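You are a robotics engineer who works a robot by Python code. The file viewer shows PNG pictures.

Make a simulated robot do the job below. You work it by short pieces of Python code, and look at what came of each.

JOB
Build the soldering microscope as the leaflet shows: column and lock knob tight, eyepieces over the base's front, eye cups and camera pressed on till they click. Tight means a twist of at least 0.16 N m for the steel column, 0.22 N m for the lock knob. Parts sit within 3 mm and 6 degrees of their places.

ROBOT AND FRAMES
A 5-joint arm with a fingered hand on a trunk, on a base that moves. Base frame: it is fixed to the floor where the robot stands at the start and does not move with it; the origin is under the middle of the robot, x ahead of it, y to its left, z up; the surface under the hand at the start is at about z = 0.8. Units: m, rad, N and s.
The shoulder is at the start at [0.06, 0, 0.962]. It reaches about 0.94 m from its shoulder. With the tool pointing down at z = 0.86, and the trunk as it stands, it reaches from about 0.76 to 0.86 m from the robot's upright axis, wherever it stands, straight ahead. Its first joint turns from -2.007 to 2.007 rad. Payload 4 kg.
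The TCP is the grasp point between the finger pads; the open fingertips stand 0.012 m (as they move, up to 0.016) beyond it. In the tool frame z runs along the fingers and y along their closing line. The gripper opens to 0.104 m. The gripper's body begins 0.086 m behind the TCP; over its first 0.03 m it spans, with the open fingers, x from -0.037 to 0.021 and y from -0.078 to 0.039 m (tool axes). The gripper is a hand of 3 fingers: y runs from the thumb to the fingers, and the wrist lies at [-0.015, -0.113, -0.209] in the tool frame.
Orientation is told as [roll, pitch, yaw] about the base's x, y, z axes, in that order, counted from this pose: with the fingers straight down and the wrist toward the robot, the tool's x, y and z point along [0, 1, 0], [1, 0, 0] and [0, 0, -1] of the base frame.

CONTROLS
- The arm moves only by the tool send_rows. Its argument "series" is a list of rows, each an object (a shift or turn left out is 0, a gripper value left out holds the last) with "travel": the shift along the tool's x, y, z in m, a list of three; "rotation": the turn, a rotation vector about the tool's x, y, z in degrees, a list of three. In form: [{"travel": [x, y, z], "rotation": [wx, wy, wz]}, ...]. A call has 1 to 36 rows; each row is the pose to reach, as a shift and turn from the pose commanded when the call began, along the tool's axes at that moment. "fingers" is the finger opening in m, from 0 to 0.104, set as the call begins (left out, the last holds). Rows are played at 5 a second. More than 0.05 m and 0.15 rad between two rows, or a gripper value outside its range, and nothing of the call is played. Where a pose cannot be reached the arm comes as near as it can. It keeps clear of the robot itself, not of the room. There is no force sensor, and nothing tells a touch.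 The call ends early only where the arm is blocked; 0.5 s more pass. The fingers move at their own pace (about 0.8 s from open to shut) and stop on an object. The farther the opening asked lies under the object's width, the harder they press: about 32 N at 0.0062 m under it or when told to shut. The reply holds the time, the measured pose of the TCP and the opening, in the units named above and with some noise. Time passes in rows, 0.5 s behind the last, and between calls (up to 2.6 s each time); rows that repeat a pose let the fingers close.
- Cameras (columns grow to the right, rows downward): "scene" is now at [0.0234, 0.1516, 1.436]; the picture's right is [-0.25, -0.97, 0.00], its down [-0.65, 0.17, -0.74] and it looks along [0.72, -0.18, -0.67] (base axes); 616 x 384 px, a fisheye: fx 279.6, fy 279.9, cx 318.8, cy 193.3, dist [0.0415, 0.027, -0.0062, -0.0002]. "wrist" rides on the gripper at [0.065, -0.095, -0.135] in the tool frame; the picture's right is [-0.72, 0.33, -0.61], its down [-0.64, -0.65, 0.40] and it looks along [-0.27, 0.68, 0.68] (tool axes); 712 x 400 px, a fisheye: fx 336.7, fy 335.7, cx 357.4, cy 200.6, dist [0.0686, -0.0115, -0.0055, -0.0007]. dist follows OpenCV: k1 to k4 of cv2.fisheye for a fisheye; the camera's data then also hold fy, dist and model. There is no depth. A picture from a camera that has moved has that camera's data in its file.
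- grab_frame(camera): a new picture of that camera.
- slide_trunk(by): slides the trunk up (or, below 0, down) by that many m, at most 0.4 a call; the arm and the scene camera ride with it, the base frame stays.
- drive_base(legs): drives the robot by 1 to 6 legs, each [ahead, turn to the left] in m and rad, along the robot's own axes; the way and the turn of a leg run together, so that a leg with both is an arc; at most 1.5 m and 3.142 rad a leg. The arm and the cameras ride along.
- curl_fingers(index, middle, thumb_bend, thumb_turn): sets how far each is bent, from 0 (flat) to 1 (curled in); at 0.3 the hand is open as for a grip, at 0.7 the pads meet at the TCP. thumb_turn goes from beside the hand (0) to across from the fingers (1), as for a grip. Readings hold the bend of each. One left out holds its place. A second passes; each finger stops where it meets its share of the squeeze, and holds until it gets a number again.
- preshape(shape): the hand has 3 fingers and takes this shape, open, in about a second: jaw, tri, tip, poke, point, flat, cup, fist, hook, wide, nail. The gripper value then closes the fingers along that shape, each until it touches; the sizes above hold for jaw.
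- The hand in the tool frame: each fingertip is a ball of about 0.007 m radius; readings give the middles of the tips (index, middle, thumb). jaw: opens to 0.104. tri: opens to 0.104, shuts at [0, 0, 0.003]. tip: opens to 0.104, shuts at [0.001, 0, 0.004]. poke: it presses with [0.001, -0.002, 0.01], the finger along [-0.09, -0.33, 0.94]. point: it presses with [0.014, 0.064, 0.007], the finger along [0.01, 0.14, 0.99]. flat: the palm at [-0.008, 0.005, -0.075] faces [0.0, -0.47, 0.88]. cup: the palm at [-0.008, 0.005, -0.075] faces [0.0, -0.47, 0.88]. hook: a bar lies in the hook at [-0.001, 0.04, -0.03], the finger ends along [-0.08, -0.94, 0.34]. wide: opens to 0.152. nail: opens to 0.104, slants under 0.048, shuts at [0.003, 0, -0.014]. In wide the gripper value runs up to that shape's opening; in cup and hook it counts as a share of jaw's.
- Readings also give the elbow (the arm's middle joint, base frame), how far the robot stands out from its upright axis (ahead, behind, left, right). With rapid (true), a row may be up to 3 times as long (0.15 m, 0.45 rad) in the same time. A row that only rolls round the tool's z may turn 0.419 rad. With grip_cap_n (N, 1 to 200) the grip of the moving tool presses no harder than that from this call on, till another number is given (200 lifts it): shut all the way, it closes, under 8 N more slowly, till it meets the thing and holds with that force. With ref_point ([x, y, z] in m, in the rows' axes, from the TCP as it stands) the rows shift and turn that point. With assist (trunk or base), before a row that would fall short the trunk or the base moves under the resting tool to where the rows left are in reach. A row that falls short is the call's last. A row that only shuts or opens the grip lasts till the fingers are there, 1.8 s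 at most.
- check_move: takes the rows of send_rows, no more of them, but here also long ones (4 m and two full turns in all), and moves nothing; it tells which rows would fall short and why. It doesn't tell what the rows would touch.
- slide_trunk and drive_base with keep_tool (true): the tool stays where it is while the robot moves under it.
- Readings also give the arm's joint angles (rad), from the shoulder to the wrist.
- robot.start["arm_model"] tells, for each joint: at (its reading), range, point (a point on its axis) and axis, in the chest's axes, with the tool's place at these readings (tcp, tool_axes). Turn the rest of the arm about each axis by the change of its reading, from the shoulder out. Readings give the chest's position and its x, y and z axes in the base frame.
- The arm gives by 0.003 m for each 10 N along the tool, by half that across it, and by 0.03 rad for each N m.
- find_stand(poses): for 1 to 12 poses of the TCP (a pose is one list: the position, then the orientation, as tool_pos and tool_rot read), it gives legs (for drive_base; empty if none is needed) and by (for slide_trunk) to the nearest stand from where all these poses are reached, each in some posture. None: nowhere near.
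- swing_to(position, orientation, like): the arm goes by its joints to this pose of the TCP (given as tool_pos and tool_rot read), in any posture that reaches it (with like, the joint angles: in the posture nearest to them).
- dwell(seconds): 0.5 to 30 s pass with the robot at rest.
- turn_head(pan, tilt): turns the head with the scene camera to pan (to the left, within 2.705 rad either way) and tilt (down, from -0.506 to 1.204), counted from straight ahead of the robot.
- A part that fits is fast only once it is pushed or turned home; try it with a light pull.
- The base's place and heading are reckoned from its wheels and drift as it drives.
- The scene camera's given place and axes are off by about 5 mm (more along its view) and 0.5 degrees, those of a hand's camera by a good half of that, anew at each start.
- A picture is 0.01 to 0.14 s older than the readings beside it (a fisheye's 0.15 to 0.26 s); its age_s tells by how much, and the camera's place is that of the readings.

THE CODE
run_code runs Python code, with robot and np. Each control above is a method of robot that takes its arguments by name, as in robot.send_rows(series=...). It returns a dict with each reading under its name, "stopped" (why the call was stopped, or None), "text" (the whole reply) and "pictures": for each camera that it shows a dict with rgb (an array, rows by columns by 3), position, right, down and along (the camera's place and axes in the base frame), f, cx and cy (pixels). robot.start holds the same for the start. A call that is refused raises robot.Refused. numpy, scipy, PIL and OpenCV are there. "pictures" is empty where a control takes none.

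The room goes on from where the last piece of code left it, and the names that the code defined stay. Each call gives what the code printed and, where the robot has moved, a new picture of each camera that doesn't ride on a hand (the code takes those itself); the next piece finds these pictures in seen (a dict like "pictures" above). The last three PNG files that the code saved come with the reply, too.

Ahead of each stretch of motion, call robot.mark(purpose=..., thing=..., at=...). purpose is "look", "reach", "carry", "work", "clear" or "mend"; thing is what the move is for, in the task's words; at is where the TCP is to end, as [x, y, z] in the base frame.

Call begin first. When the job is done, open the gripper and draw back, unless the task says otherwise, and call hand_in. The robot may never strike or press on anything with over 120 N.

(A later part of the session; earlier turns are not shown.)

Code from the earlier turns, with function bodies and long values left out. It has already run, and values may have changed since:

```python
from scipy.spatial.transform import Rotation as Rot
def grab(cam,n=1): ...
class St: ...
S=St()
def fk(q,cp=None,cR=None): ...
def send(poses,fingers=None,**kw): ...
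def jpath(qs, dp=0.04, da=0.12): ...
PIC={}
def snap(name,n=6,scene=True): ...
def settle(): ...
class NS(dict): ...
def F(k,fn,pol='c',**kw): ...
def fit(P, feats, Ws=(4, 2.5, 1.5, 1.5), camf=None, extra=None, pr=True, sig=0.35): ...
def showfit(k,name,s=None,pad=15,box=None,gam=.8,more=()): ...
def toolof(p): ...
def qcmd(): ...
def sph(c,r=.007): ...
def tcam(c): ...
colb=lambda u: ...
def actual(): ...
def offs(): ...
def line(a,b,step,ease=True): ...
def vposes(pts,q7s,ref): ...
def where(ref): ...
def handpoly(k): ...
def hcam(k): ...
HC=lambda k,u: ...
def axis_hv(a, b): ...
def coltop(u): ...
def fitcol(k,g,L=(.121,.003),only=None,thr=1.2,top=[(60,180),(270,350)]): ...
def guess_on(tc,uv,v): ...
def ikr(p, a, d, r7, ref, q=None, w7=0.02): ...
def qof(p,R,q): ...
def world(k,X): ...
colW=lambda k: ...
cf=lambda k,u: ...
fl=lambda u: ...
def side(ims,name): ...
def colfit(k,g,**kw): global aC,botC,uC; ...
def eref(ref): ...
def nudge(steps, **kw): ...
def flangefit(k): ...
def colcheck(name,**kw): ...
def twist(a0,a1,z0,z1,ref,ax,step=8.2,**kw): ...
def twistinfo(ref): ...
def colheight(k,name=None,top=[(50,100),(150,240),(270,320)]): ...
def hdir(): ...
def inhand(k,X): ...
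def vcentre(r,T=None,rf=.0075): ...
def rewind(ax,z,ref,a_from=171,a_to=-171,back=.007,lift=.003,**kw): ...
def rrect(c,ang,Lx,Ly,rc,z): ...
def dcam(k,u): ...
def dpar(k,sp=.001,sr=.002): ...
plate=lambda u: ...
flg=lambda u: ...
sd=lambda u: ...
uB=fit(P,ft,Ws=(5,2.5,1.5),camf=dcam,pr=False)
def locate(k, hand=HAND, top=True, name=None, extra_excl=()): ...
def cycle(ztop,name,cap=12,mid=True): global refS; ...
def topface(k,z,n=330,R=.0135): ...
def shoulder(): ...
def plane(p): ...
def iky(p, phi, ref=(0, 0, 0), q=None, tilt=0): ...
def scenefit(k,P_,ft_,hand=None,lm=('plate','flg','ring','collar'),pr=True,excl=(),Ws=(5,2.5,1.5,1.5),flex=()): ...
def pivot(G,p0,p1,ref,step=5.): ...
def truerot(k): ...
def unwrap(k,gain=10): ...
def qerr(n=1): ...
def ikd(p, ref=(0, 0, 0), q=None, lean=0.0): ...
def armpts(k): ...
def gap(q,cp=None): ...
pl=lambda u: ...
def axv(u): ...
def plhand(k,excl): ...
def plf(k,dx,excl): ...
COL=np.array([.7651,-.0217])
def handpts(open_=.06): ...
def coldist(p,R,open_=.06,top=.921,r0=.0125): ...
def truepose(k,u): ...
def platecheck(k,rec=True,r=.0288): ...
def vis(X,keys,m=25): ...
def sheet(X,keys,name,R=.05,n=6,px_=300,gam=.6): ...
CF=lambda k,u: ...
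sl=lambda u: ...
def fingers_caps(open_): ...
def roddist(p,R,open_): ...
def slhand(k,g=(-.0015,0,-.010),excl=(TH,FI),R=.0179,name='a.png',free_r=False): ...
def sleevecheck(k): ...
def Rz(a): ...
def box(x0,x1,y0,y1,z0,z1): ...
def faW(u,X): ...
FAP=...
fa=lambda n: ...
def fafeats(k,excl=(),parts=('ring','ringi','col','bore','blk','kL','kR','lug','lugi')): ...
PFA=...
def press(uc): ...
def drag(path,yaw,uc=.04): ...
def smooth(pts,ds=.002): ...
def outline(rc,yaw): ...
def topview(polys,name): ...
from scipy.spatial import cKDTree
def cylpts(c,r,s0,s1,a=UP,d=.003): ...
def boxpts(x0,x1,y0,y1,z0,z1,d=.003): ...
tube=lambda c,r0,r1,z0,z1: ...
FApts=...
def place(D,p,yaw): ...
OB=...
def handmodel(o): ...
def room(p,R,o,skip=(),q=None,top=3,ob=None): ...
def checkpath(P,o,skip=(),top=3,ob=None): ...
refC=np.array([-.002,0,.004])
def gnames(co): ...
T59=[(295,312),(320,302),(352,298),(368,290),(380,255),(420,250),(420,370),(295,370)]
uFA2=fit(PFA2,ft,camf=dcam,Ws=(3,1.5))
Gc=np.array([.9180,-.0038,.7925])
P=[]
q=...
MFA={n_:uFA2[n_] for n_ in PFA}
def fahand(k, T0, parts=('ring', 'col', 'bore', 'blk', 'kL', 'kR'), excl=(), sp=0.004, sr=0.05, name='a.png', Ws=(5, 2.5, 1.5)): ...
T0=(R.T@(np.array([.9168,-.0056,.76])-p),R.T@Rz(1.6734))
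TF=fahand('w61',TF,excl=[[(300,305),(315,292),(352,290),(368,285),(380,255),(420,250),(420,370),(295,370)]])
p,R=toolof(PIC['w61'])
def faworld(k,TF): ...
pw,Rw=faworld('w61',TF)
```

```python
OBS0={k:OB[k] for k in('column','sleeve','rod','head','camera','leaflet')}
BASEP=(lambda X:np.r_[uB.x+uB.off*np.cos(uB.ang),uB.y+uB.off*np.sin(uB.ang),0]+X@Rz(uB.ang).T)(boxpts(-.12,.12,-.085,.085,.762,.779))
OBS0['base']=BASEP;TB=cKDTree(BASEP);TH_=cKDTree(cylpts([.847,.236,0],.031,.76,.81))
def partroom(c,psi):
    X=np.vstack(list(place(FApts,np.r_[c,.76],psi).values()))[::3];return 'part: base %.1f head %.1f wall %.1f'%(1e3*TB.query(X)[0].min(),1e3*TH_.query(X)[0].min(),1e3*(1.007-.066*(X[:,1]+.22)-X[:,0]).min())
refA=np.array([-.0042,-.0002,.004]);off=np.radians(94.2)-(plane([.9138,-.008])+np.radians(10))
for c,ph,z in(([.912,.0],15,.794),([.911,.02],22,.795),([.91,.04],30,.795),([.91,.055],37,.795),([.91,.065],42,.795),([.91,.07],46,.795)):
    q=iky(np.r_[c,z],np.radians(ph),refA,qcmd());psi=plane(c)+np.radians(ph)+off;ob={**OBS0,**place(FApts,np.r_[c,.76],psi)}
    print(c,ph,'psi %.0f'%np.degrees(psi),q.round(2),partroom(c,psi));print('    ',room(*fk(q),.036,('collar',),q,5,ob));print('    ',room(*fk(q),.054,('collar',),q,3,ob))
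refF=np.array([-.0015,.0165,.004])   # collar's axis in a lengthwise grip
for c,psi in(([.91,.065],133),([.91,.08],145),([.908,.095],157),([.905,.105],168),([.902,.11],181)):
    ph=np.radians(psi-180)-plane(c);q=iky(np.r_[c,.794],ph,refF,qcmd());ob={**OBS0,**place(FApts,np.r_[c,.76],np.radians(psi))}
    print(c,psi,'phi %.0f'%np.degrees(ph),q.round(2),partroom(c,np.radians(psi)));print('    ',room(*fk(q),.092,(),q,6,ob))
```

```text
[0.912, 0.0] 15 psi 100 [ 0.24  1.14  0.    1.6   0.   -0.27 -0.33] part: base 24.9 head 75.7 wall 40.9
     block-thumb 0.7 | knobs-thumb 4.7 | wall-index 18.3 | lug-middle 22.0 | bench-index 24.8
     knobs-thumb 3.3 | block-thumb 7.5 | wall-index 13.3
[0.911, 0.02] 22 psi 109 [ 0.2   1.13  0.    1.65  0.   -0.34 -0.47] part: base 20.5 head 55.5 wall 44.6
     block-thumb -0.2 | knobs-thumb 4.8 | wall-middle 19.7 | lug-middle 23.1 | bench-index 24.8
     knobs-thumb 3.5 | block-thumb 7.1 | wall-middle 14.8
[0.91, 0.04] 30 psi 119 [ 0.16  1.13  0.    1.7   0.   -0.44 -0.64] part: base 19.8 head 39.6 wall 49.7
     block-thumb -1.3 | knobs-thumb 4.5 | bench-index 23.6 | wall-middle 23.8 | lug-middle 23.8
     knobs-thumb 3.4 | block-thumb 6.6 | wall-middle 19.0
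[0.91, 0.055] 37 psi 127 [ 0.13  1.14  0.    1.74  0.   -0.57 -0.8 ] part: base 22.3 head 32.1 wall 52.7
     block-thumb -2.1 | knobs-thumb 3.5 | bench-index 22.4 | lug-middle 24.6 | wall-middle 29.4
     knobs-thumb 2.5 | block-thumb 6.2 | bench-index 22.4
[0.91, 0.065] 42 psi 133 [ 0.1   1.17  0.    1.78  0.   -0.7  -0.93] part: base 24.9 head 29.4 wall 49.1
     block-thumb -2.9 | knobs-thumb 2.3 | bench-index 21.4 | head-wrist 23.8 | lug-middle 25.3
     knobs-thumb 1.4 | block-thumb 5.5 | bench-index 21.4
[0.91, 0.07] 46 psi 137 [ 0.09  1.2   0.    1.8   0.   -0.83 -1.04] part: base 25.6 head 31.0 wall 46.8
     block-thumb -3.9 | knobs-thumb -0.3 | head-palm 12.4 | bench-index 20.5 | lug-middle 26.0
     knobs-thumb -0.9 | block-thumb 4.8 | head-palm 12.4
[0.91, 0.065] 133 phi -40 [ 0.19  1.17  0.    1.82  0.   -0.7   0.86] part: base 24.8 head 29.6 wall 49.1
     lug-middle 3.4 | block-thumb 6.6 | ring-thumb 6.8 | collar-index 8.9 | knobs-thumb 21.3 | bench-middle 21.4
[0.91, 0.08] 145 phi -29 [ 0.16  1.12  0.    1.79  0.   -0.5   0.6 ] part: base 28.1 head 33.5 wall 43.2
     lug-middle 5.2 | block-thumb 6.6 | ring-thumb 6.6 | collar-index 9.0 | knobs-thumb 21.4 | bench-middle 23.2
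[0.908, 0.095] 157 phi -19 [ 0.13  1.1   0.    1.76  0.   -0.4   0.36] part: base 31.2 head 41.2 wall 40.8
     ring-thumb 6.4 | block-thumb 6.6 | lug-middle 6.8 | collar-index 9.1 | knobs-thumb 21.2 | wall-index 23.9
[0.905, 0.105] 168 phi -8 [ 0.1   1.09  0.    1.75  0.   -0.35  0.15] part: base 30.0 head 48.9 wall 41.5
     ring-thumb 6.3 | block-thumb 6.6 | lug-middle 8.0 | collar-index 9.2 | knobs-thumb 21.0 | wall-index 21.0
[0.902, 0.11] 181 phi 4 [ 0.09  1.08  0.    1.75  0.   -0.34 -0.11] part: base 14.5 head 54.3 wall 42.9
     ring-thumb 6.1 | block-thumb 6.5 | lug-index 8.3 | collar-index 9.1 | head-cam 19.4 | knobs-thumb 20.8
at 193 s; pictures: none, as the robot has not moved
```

```python
robot.mark(purpose='mend',thing='focus arm',at=[.91,.066,.798])
q=qcmd();P=[];e=np.array([-.0015,.0005,.0006])
for c,z,ph in(([.914,-.004],.806,10),([.913,.001],.797,11),([.9125,.007],.7935,14),([.912,.015],.7935,18.5),([.9115,.024],.7935,23),([.911,.033],.7935,27.5),([.9105,.042],.7935,31.5),([.910,.051],.7935,35.5),([.910,.059],.7935,39),([.910,.065],.7935,42),([.910,.067],.7935,43)):
    q=iky(np.r_[c,z]-e,np.radians(ph),refA,q);P.append(fk(q))
send(P,grip_cap_n=14);settle();snap('62',8);twistinfo(refA)
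```

```text
t 195.4 stop None pos [0.906, 0.0723, 0.7968] rpy [-0.695, -0.009, 0.62] open 0.0328 bend [0.59, 0.56, 0.57, 1.0] q [0.093, 1.171, 0.0, 1.782, 0.0, -0.73, -0.941] chest [0.2533, 0.1405, 1.2086] xyh [0.2531, 0.1411, 0.013]
  err mm [-2.3  1.   3.6] deg [ 0.72 -0.12 -0.31]
ref [0.9102 0.0691 0.797 ] err mm [-1.3  2.6  4.1] rot err mrad [ 9.7 -3.5 -4.1] dq7 0.0149
t 195.9 bend [0.59, 0.56, 0.57, 1.0] open 0.0328 tips [[0.0051, 0.0224, 0.0038], [-0.0109, 0.0247, 0.0051], [-0.0013, -0.0256, 0.0036]] h [ 0.0156  0.0167 -0.0226] v [ 0.0165  0.0189 -0.0125]
at 196 s; pictures: scene, w.png
```

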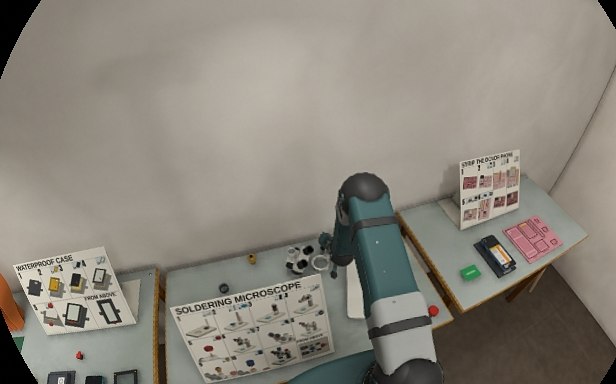

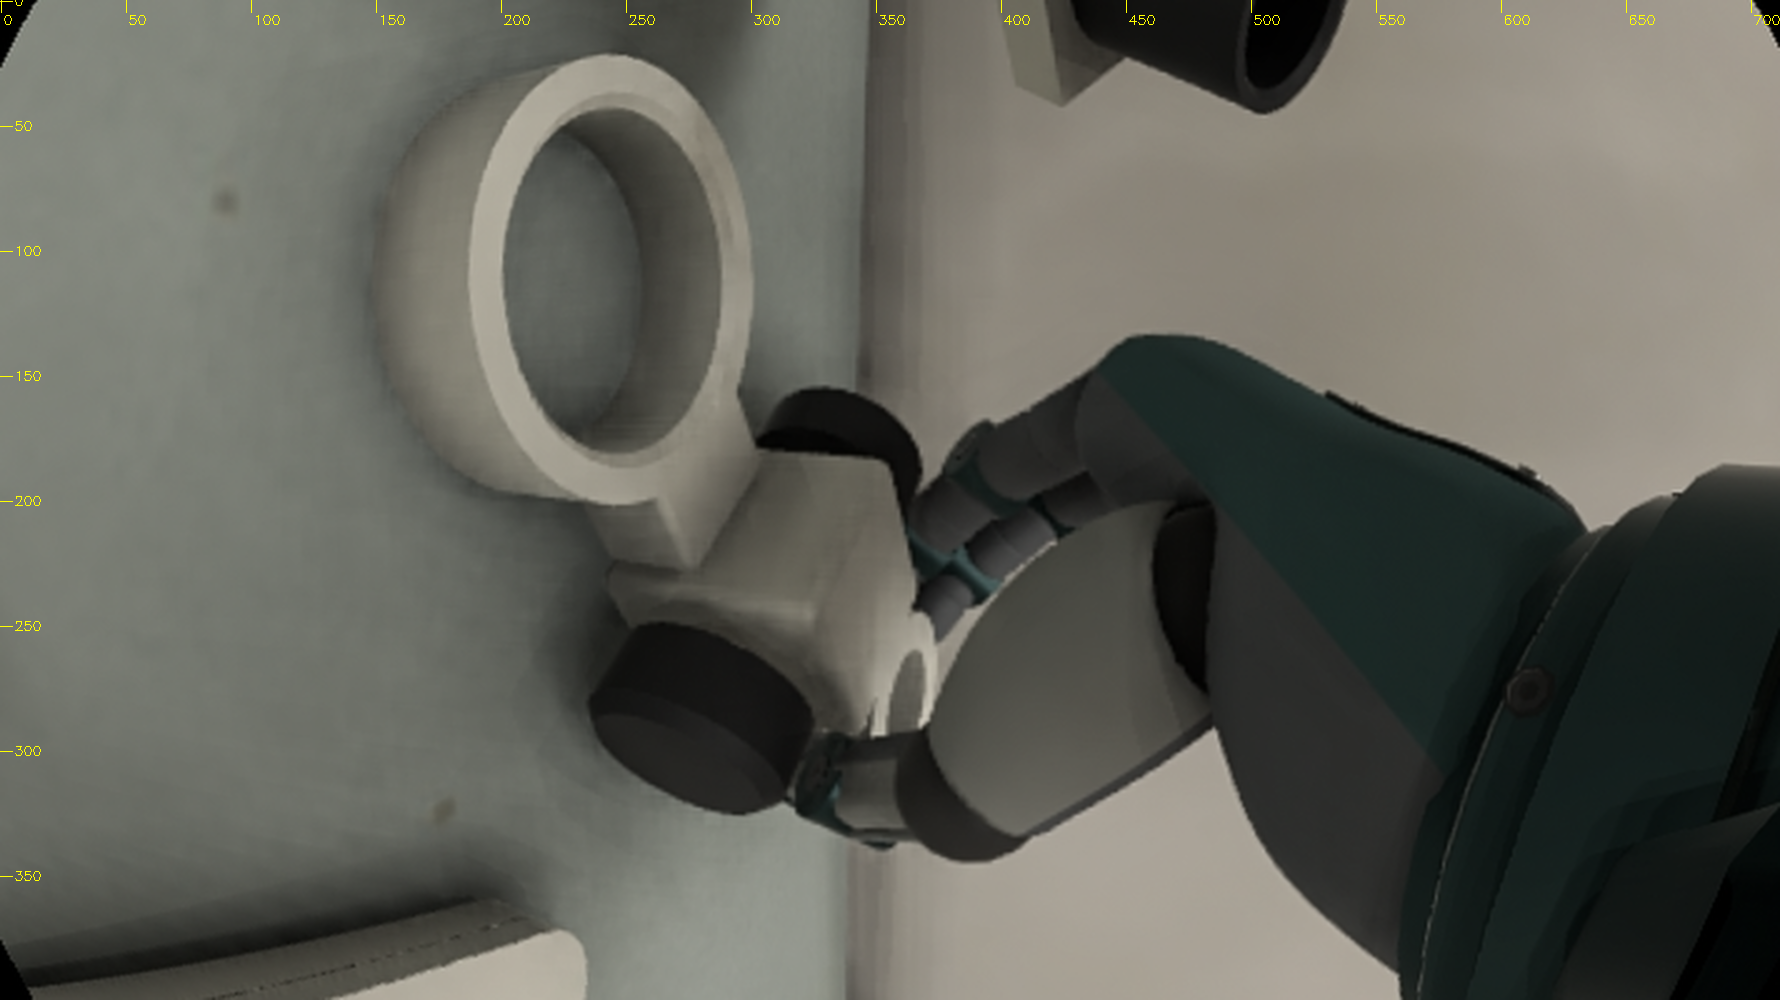

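```python
p,R=toolof(PIC['w62'])
for psi in (128,):
    T0=(R.T@(np.array([.9102,.0691,.76])-p),R.T@Rz(np.radians(psi)))
    TF=fahand('w62',T0,parts=('ring','kL','kR','bore'),excl=[[(315,295),(335,288),(368,285),(380,255),(420,250),(420,370),(315,370)],[(355,180),(400,160),(420,250),(370,250)]],Ws=(12,6,3,1.5))
pw,Rw=faworld('w62',TF);print(pw,Rw[:,2],'yaw',np.degrees(np.arctan2(Rw[1,0],Rw[0,0])))
```

```text
x=-0.0029(0.1)  y=-0.0018(0.1)  z=0.0009(0.0)  a=0.0093(0.7)  b=-0.0008(0.7)  c=0.0003(1.0)
  fit: w62:309/0.11 w62:165/0.24 w62:66/0.11 w62:46/0.18
[0.9104 0.0658 0.7611] [0.0052 0.0046 0.9999] yaw 127.64639233558162
at 196 s; pictures: a.png
```

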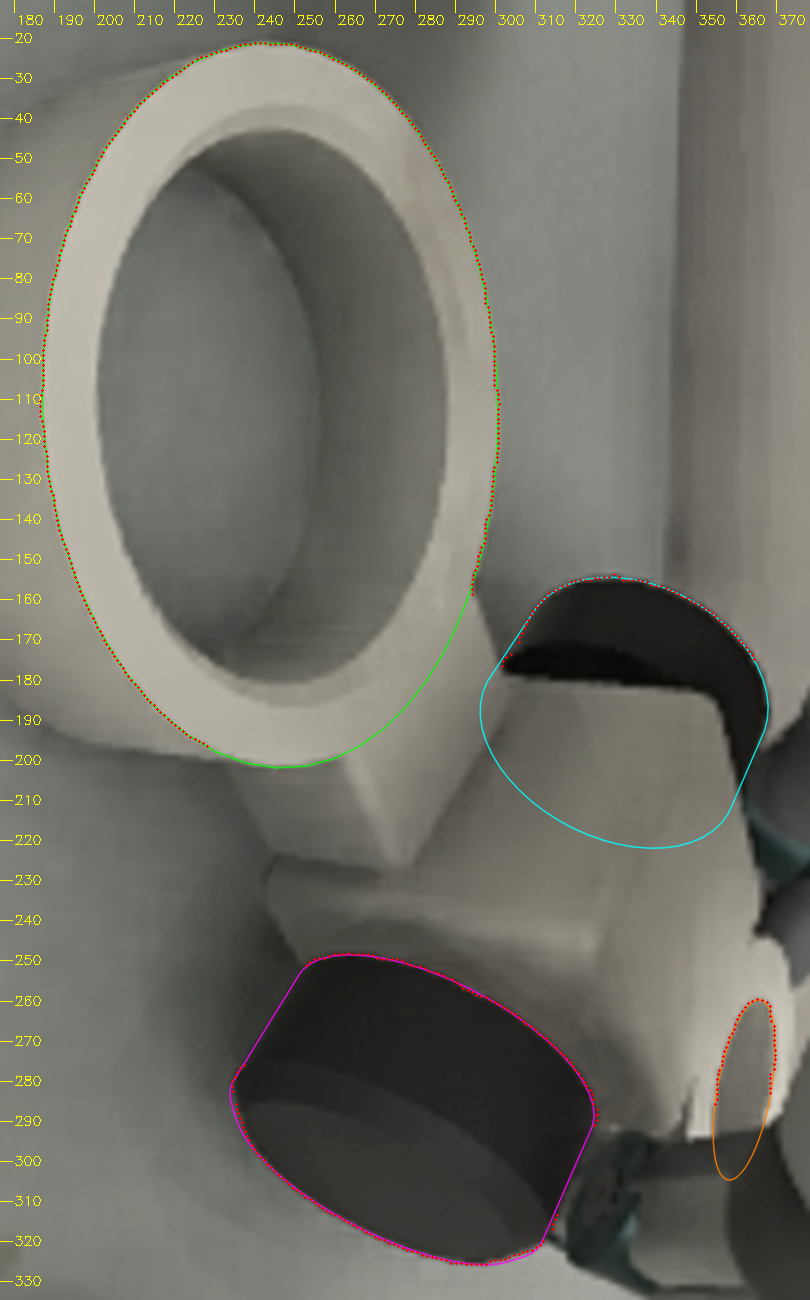

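```python
cF=np.array([.9104,.0658]);psiF=np.radians(127.6);ob={**OBS0,**place(FApts,np.r_[cF,.76],psiF)}
refF=np.array([-.0022,.0170,.004]);uF=np.array([np.cos(psiF),np.sin(psiF),0])
q0=qcmd();X0=S.Cp+S.CR@refA
W=[q0,iky(X0+[0,0,.005]-uF*.002,np.radians(43),refA,q0),iky(X0+[-.002,0,.03]-uF*.002,np.radians(41),refA,q0),iky([.902,.069,.835],np.radians(25),refA,q0),iky([.90,.072,.836],0,refA,q0),iky(np.r_[cF,.836],np.radians(-27),refF,q0),iky(np.r_[cF,.822]+[.0015,0,0],np.radians(-42),refF,q0)]
P=jpath(W,da=.135);P=[fk(W[1])]+jpath(W[1:],da=.135);checkpath(P,.094,ob=ob)
q=iky(np.r_[cF,.795],np.radians(-43),refF,q0);print(room(*fk(q),.094,(),q,6,ob))
```

```text
[0.91  0.07  0.798] knobs-thumb 11.0 | wall-middle 12.4 | head-wrist 23.2
[0.908 0.07  0.817] wall-middle 13.2 | knobs-index 20.2 | collar-thumb 25.9
[0.907 0.07  0.831] wall-middle 12.3 | knobs-thumb 27.2 | collar-index 30.6
[0.904 0.072 0.836] wall-middle 11.7 | knobs-thumb 28.3 | collar-index 32.2
[0.902 0.074 0.837] wall-middle 12.1 | knobs-thumb 27.6 | collar-index 31.9
[0.899 0.075 0.837] wall-middle 12.4 | knobs-thumb 25.8 | collar-index 30.2
[0.898 0.076 0.837] wall-middle 12.0 | knobs-thumb 25.2 | collar-index 29.5
[0.899 0.076 0.838] wall-index 11.4 | knobs-thumb 25.8 | collar-middle 29.7
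[0.9   0.076 0.839] wall-index 9.8 | knobs-thumb 27.4 | collar-middle 29.9
[0.901 0.076 0.84 ] wall-index 9.5 | block-thumb 28.4 | knobs-thumb 29.1
[0.9   0.076 0.84 ] wall-index 13.0 | block-thumb 26.3 | collar-middle 27.7
[0.897 0.076 0.838] wall-index 19.3 | collar-middle 24.4 | block-thumb 24.9
[0.895 0.076 0.838] collar-middle 22.4 | block-thumb 24.5 | wall-index 25.0
[0.895 0.076 0.839] collar-middle 23.4 | block-thumb 25.4 | wall-index 28.3
[0.899 0.076 0.841] collar-middle 25.6 | block-thumb 26.7 | wall-index 28.8
[0.901 0.077 0.836] collar-middle 21.4 | block-thumb 22.4 | wall-index 30.0
[0.901 0.078 0.829] collar-middle 15.5 | block-thumb 17.2 | wall-index 32.9
[0.9   0.078 0.827] collar-middle 13.2 | block-thumb 15.6 | lug-middle 31.4
lug-middle 4.3 | block-thumb 8.0 | ring-thumb 8.2 | collar-index 9.4 | knobs-thumb 20.5 | bench-middle 22.2
at 196 s; pictures: none, as the robot has not moved
```

```python
robot.mark(purpose='reach',thing='focus arm',at=[.90,.079,.799])
send([fk(iky(X0+[0,0,.003]-uF*.001,np.radians(43),refA,q0))]+P,fingers=.094);settle();snap('63',8);twistinfo(refF)
p,R=toolof(PIC['w63']);T0=(R.T@(np.r_[cF,.76]-p),R.T@Rz(psiF))
TF=fahand('w63',T0,excl=[[(280,335),(320,315),(350,310),(365,290),(380,255),(420,250),(420,385),(280,385)]],Ws=(8,4,2,1.5))
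pw,Rw=faworld('w63',TF);print(pw,Rw[:,2],'yaw',np.degrees(np.arctan2(Rw[1,0],Rw[0,0])))
```

```text
t 200.3 stop None pos [0.8983, 0.0795, 0.8274] rpy [0.669, 0.002, -0.863] open 0.093 bend [0.34, 0.34, 0.34, 0.98] q [0.182, 1.108, 0.0, 1.887, 0.0, -0.747, 0.923] chest [0.2536, 0.1409, 1.2085] xyh [0.2531, 0.1411, 0.014]
  err mm [-1.9  1.3  0.9] deg [ 0.1   0.06 -0.26]
ref [0.9089 0.0638 0.8232] err mm [-3.  -2.   1.2] rot err mrad [ 1.4  0.9 -1.7] dq7 0.0036
t 200.8 bend [0.34, 0.34, 0.34, 0.98] open 0.093 tips [[0.0056, 0.0563, 0.0039], [-0.011, 0.0546, 0.0041], [-0.0003, -0.0552, 0.0033]] h [ 0.0426  0.0411 -0.0461] v [ 0.037   0.0361 -0.0306]
x=-0.0005(0.2)  y=0.0015(0.2)  z=-0.0017(0.2)  a=-0.0001(3.6)  b=0.0094(4.7)  c=-0.0084(2.1)
  fit: w63:49/0.07 w63:86/0.15 w63:96/0.13 w63:62/0.21 w63:0/0.00 w63:91/0.28
[0.9103 0.0638 0.761 ] [-0.0105 -0.0022  0.9999] yaw 127.97237391394987
at 201 s; pictures: scene, w.png, a.png
```

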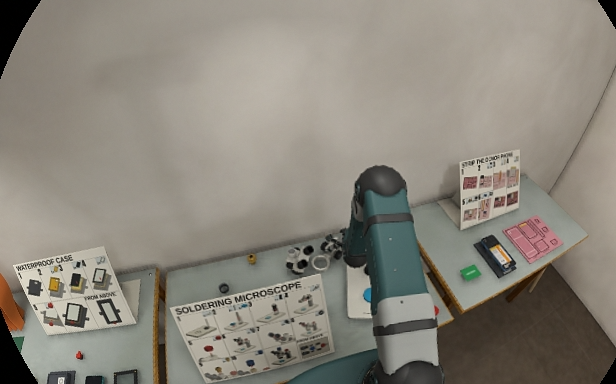

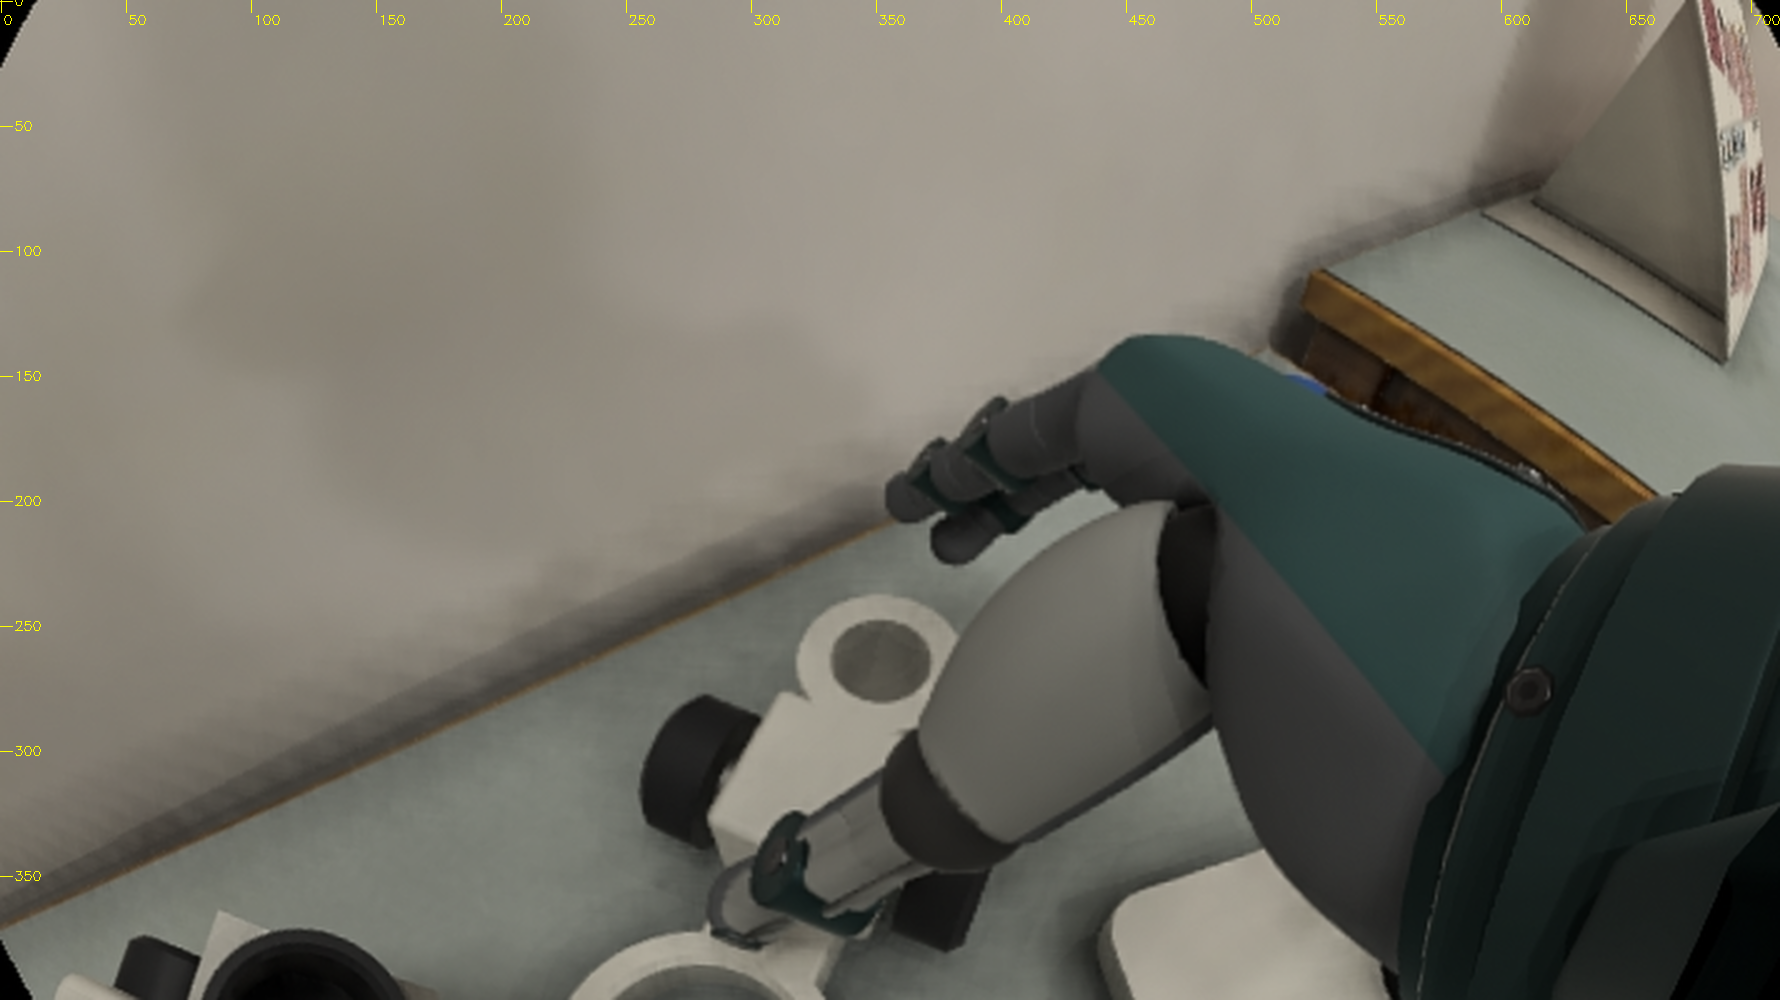

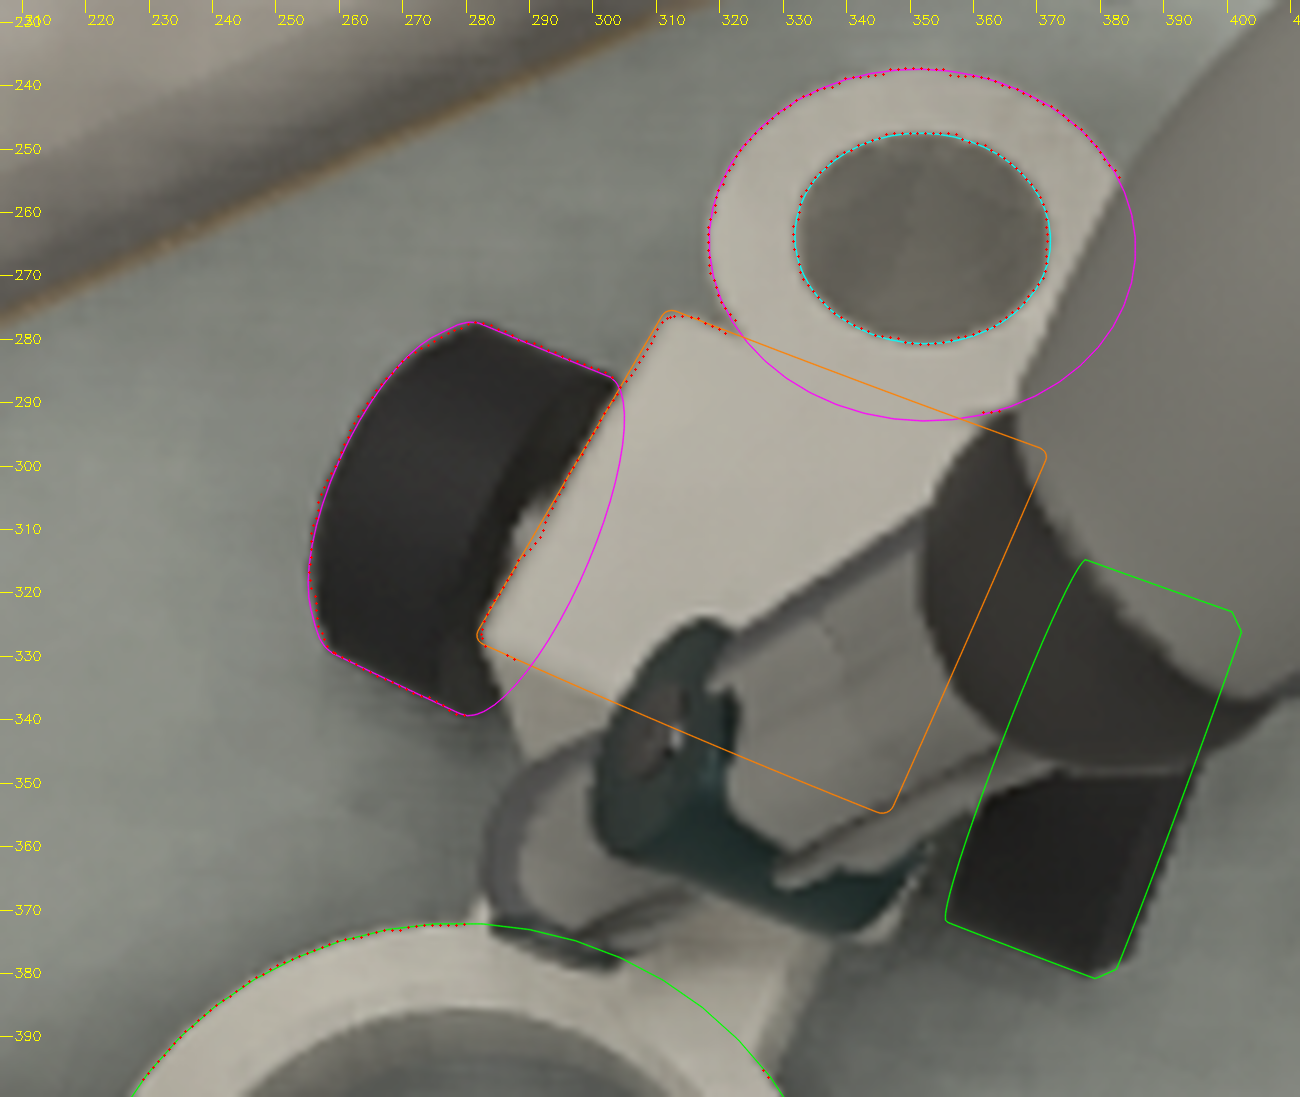

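```python
nudge([[.0004,0,-.010],[.0005,0,-.021],[.0005,0,-.028]],ref=refF);twistinfo(refF)
send([(S.Cp,S.CR)],fingers=.05,grip_cap_n=9);snap('64',8,False);twistinfo(refF)
T64=[(283,335),(315,310),(350,305),(365,290),(380,255),(420,250),(420,350),(355,348),(350,375),(283,375)]
p,R=toolof(PIC['w64']);T0=(R.T@(np.r_[.910,.0637,.76]-p),R.T@Rz(np.radians(128)))
TF=fahand('w64',T0,excl=[T64],Ws=(6,3,1.5))
pw,Rw=faworld('w64',TF);print(pw,Rw[:,2],'yaw',np.degrees(np.arctan2(Rw[1,0],Rw[0,0])))
print('tips in part frame',[(TF[1].T@(np.array(t)-TF[0])).round(4) for t in S.r['fingertips']])
```

```text
t 201.8 stop None pos [0.8986, 0.0793, 0.799] rpy [0.671, 0.001, -0.859] open 0.093 bend [0.34, 0.34, 0.34, 0.98] q [0.182, 1.19, 0.0, 1.829, 0.0, -0.77, 0.923] chest [0.2536, 0.1408, 1.2085] xyh [0.2531, 0.1411, 0.014]
  err mm [-2.1  1.1  0.5] deg [ 0.13 -0.06 -0.04]
ref [0.908  0.0653 0.7945] err mm [-4.4 -0.5  0.5] rot err mrad [ 1.8  0.3 -1.5] dq7 0.0036
t 201.8 bend [0.34, 0.34, 0.34, 0.98] open 0.093 tips [[0.0056, 0.0563, 0.0039], [-0.011, 0.0546, 0.0041], [-0.0003, -0.0552, 0.0033]] h [ 0.0426  0.0411 -0.0461] v [ 0.037   0.0361 -0.0306]
t 202.9 stop None pos [0.8988, 0.0792, 0.7992] rpy [0.671, 0.001, -0.859] open 0.0709 bend [0.42, 0.42, 0.43, 0.99] q [0.182, 1.19, 0.0, 1.827, 0.0, -0.77, 0.923] chest [0.2537, 0.1409, 1.2085] xyh [0.2531, 0.1411, 0.014]
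  err mm [-1.9  1.   0.7] deg [ 0.13 -0.06 -0.04]
ref [0.9083 0.0652 0.7946] err mm [-4.1 -0.6  0.6] rot err mrad [ 1.1 -0.2 -1.5] dq7 0.0037
t 202.9 bend [0.42, 0.42, 0.43, 0.99] open 0.0709 tips [[0.0058, 0.043, 0.0034], [-0.0115, 0.0437, 0.0039], [0.0001, -0.0432, 0.0031]] h [ 0.0323  0.0326 -0.0364] v [ 0.0286  0.0294 -0.0235]
x=0.0002(0.1)  y=-0.0014(0.1)  z=-0.0006(0.1)  a=-0.0055(2.1)  b=0.0064(3.2)  c=-0.0012(1.3)
  fit: w64:81/0.07 w64:120/0.16 w64:105/0.14 w64:97/0.21 w64:33/0.27 w64:104/0.26
[0.909  0.0647 0.7606] [-0.0083 -0.0004  0.9999] yaw 127.8602633497137
tips in part frame [array([-0.025 , -0.0073,  0.0393]), array([-0.0263,  0.006 ,  0.0282]), array([0.0609, 0.0017, 0.0365])]
at 203 s; pictures: scene, w.png, a.png
```

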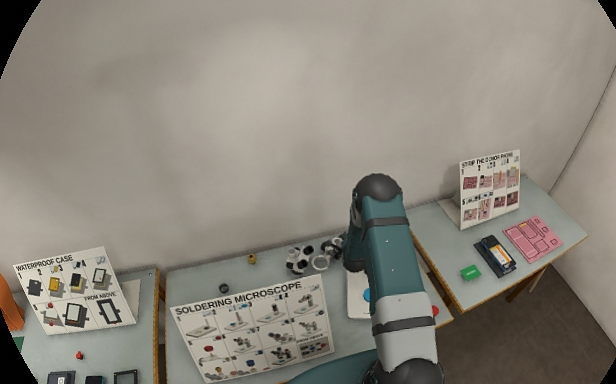

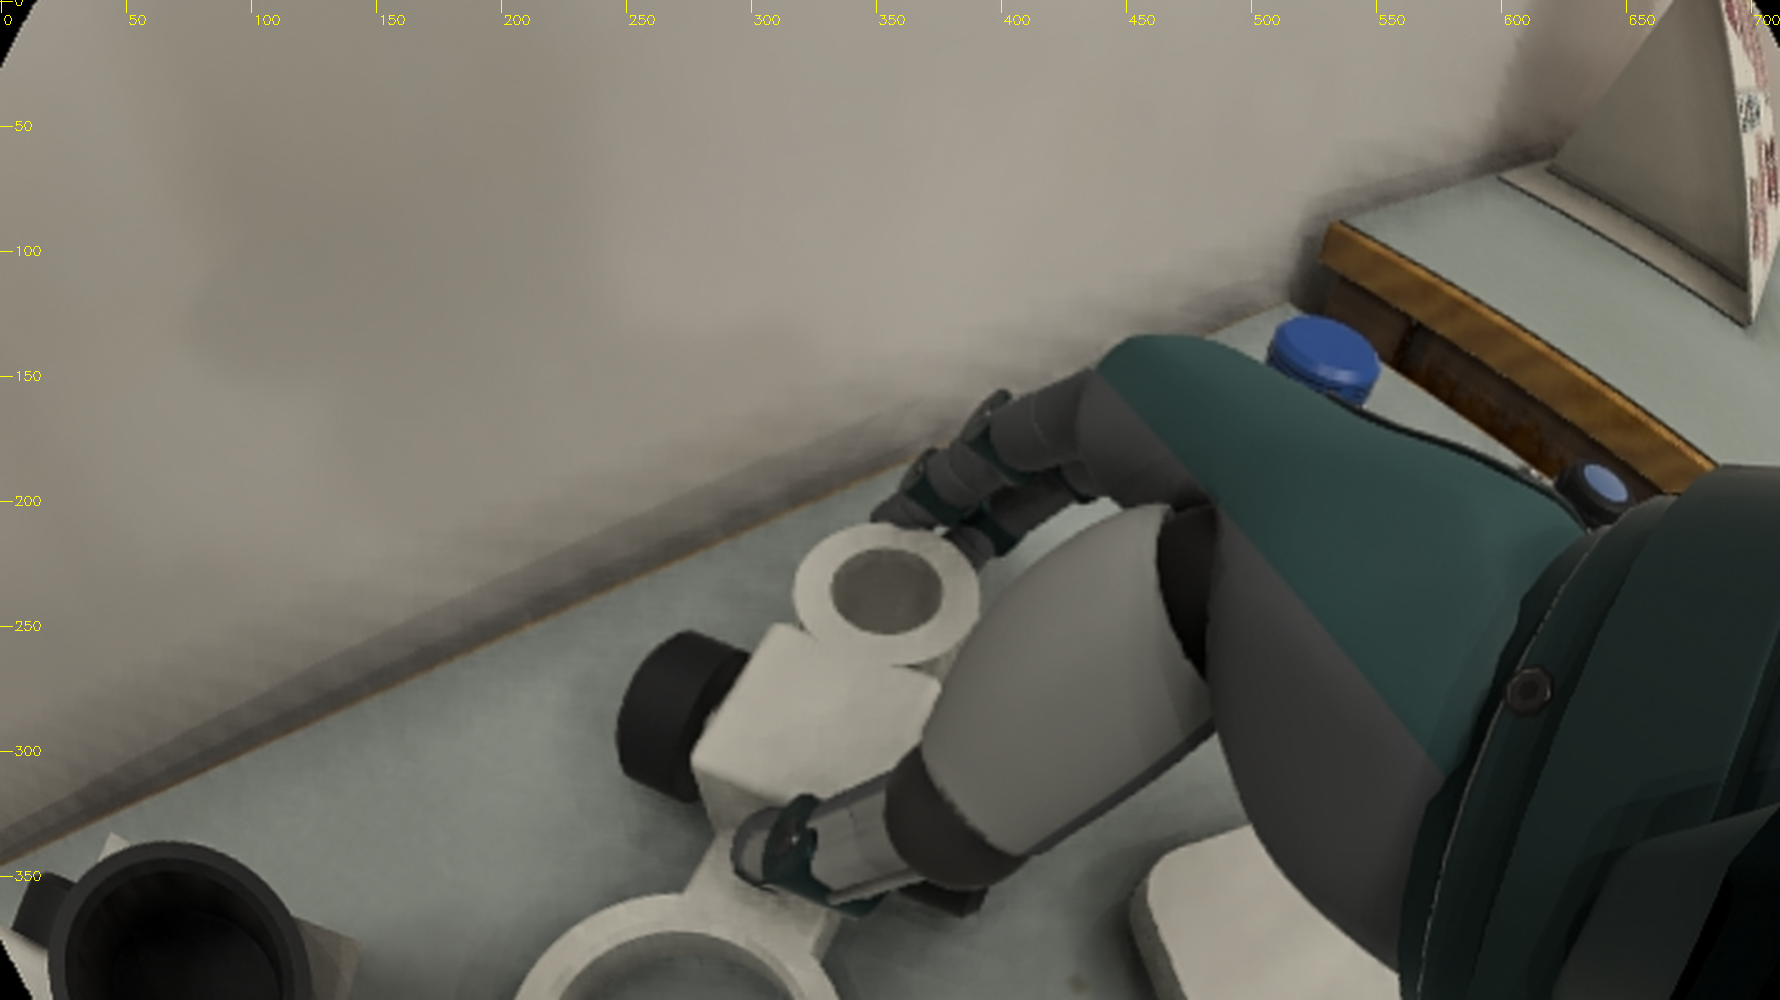

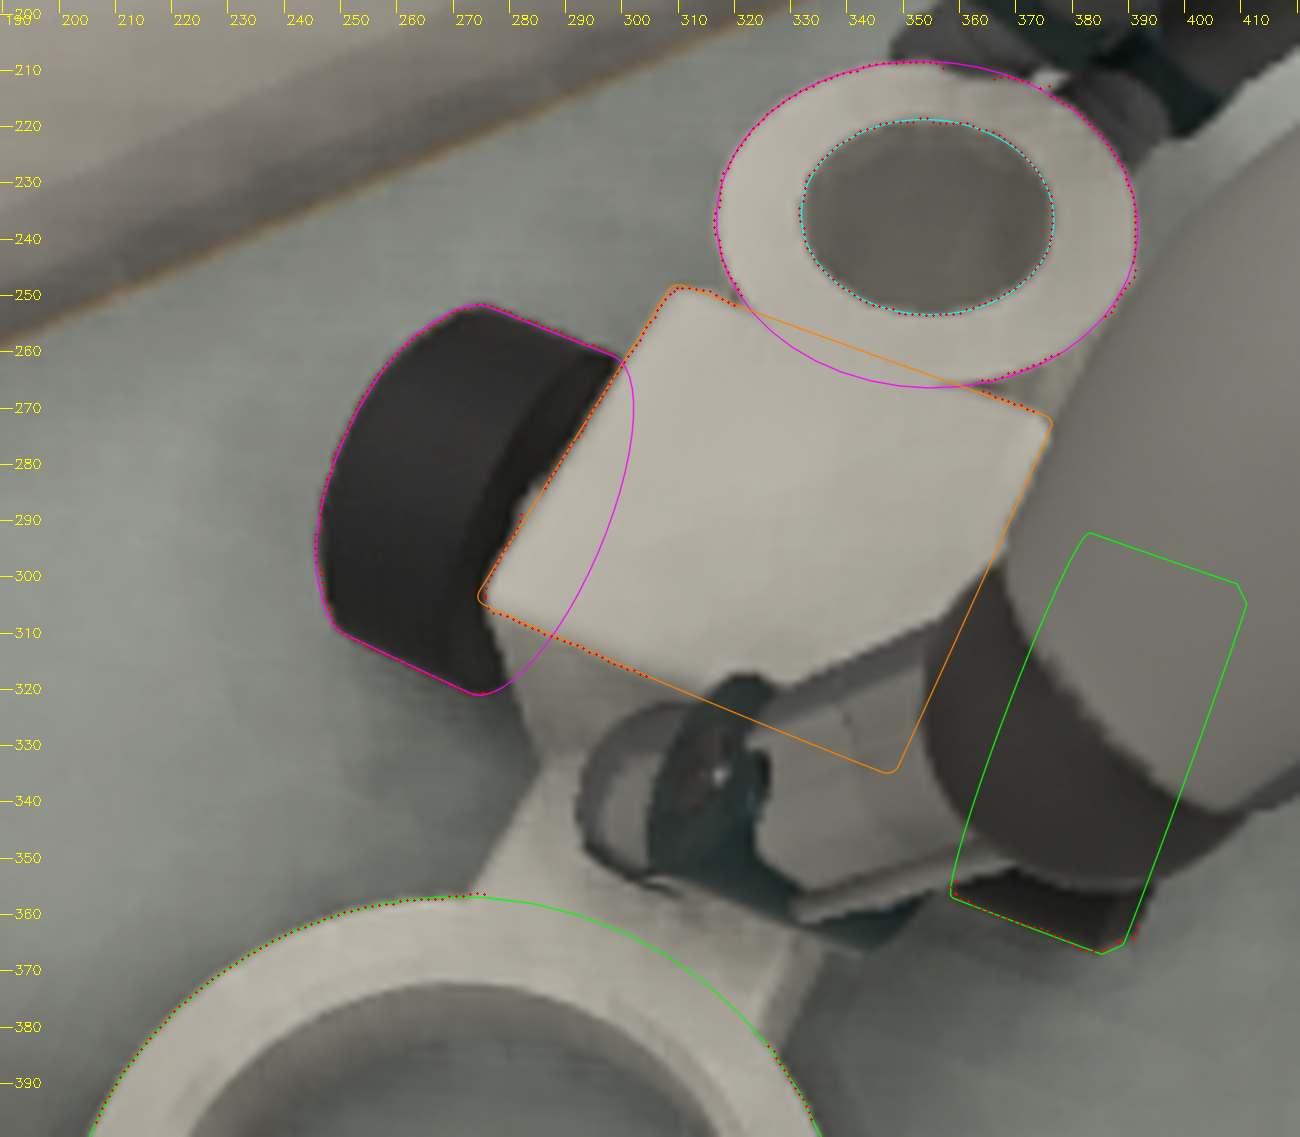

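```python
robot.mark(purpose='carry',thing='focus arm',at=[.885,.112,.799])
X0=S.Cp+S.CR@refF;X1=np.array([.904,.114,X0[2]+.0005]);q=qcmd();P=[]
phs=[-40,-36.5,-32.5,-28,-23,-17.5,-12,-6.5,-1,4,7.2]
for i,ph in enumerate(phs):
    s_=(i+1)/len(phs);c=X0+(X1-X0)*[s_,1-(1-s_)**1.4,s_];q=iky(c,np.radians(ph),refF,q);P.append(fk(q));psi=plane(c)+np.radians(ph-3.2+180)
    print(c.round(3),ph,partroom(c[:2]-[.003,0],psi),room(*P[-1],.074,(),q,2,OBS0))
send(P);settle();snap('65',8);twistinfo(refF)
```

```text
[0.912 0.072 0.794] -40 part: base 29.9 head 19.1 wall 51.3 bench-middle 21.8 | column-wrist 36.5
[0.911 0.078 0.794] -36.5 part: base 31.3 head 19.1 wall 49.8 bench-middle 22.4 | wall-index 38.5
[0.91  0.083 0.794] -32.5 part: base 32.6 head 20.7 wall 48.3 bench-middle 23.1 | head-thumb 37.1
[0.909 0.088 0.794] -28 part: base 33.7 head 24.1 wall 46.7 bench-middle 23.8 | head-thumb 35.1
[0.909 0.093 0.794] -23 part: base 34.2 head 29.3 wall 45.4 bench-middle 24.5 | wall-index 31.4
[0.908 0.098 0.794] -17.5 part: base 34.1 head 36.0 wall 44.2 bench-middle 25.2 | wall-index 27.8
[0.907 0.102 0.794] -12 part: base 33.4 head 43.1 wall 43.5 wall-index 25.5 | bench-middle 25.9
[0.906 0.106 0.794] -6.5 part: base 31.7 head 46.7 wall 43.2 wall-index 24.3 | bench-middle 26.6
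[0.906 0.11  0.794] -1 part: base 29.1 head 47.3 wall 43.4 wall-index 24.2 | head-cam 24.2
[0.905 0.112 0.794] 4 part: base 22.1 head 49.1 wall 43.3 head-cam 19.8 | wall-index 25.0
[0.904 0.114 0.794] 7.2 part: base 17.5 head 50.5 wall 43.6 head-cam 16.9 | wall-middle 26.1
t 205.4 stop None pos [0.886, 0.1156, 0.7991] rpy [-0.101, 0.0, 0.07] open 0.0709 bend [0.42, 0.43, 0.43, 0.99] q [0.073, 1.08, 0.0, 1.756, 0.0, -0.349, -0.166] chest [0.2536, 0.141, 1.2085] xyh [0.2531, 0.1411, 0.014]
  err mm [-0.8  0.3  0.9] deg [ 0.31  0.02 -0.5 ]
ref [0.9025 0.1126 0.7952] err mm [-1.5 -1.4  0.7] rot err mrad [ 5.8  0.7 -7.5] dq7 0.0116
t 205.9 bend [0.43, 0.43, 0.43, 0.99] open 0.0709 tips [[0.0058, 0.043, 0.0034], [-0.0107, 0.0429, 0.0039], [0.0001, -0.0432, 0.0031]] h [ 0.0323  0.0319 -0.0364] v [ 0.0286  0.0289 -0.0235]
at 206 s; pictures: scene, w.png
```

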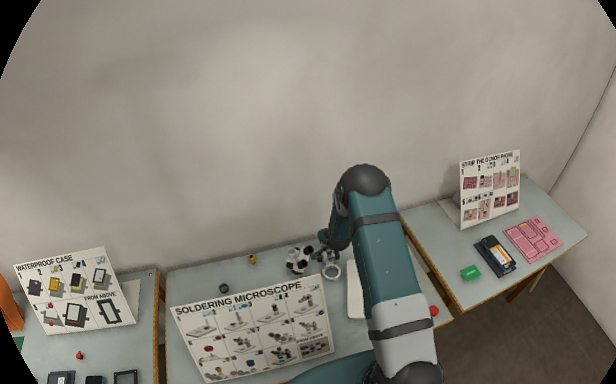

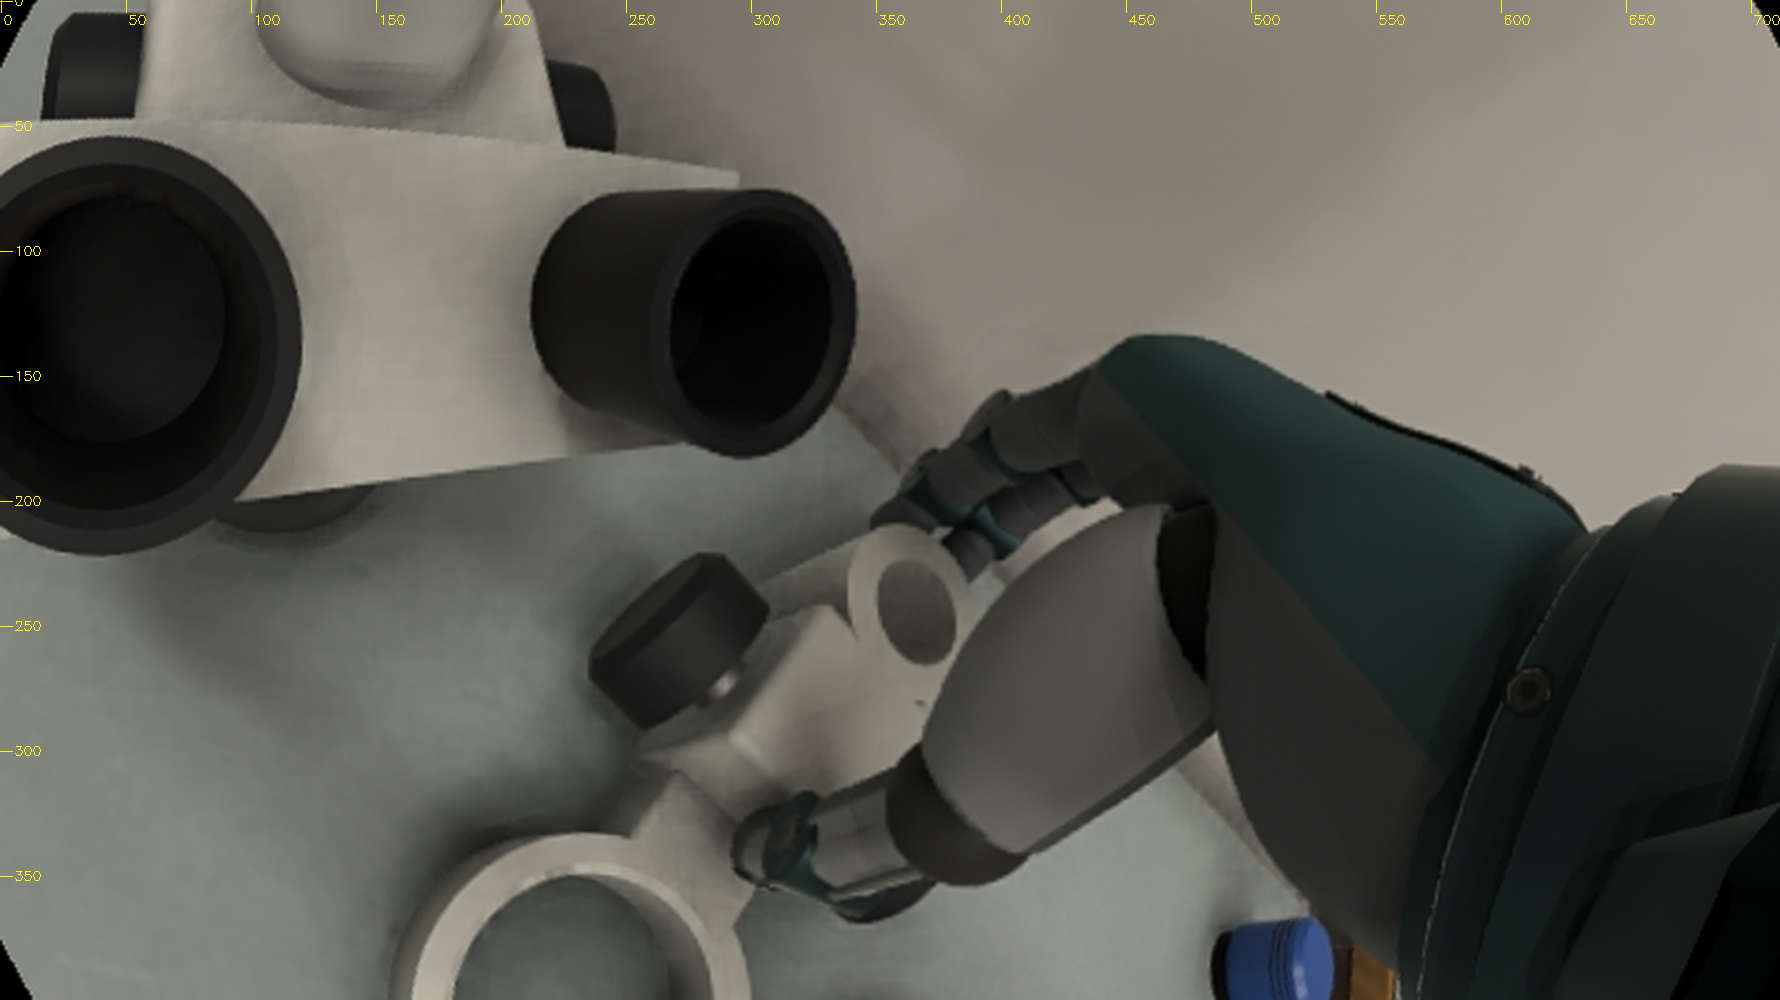

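```python
PIC['w65']['rgb']=grab('wrist',24)['rgb']
p,R=toolof(PIC['w65']);T0=(R.T@(np.r_[.903,.113,.76]-p),R.T@Rz(np.radians(180)))
TF=fahand('w65',T0,excl=[T64],Ws=(8,4,2,1.5),parts=('ring','col','bore','kR'))
pw,Rw=faworld('w65',TF);print(pw,Rw[:,2],'yaw',np.degrees(np.arctan2(Rw[1,0],Rw[0,0])),'rel. to plane',np.degrees(np.arctan2(Rw[1,0],Rw[0,0])-plane(pw))%360,'needed',163.85-np.degrees(plane(COL)))
print('tips in part frame',[(TF[1].T@(np.array(t)-TF[0])).round(4) for t in S.r['fingertips']])
```

```text
x=0.0002(0.1)  y=-0.0000(0.2)  z=-0.0002(0.1)  a=0.0034(3.4)  b=0.0157(2.0)  c=0.0430(0.8)
  fit: w65:103/0.07 w65:80/0.13 w65:90/0.15 w65:102/0.13
[0.9029 0.1132 0.7602] [-0.0001 -0.0157  0.9998] yaw 177.52710039304674 rel. to plane 180.2967170805432 needed 183.7456168912843
tips in part frame [array([-0.0245, -0.0109,  0.0347]), array([-0.0262,  0.0055,  0.0361]), array([0.0605, 0.0046, 0.0357])]
at 206 s; pictures: a.png
```

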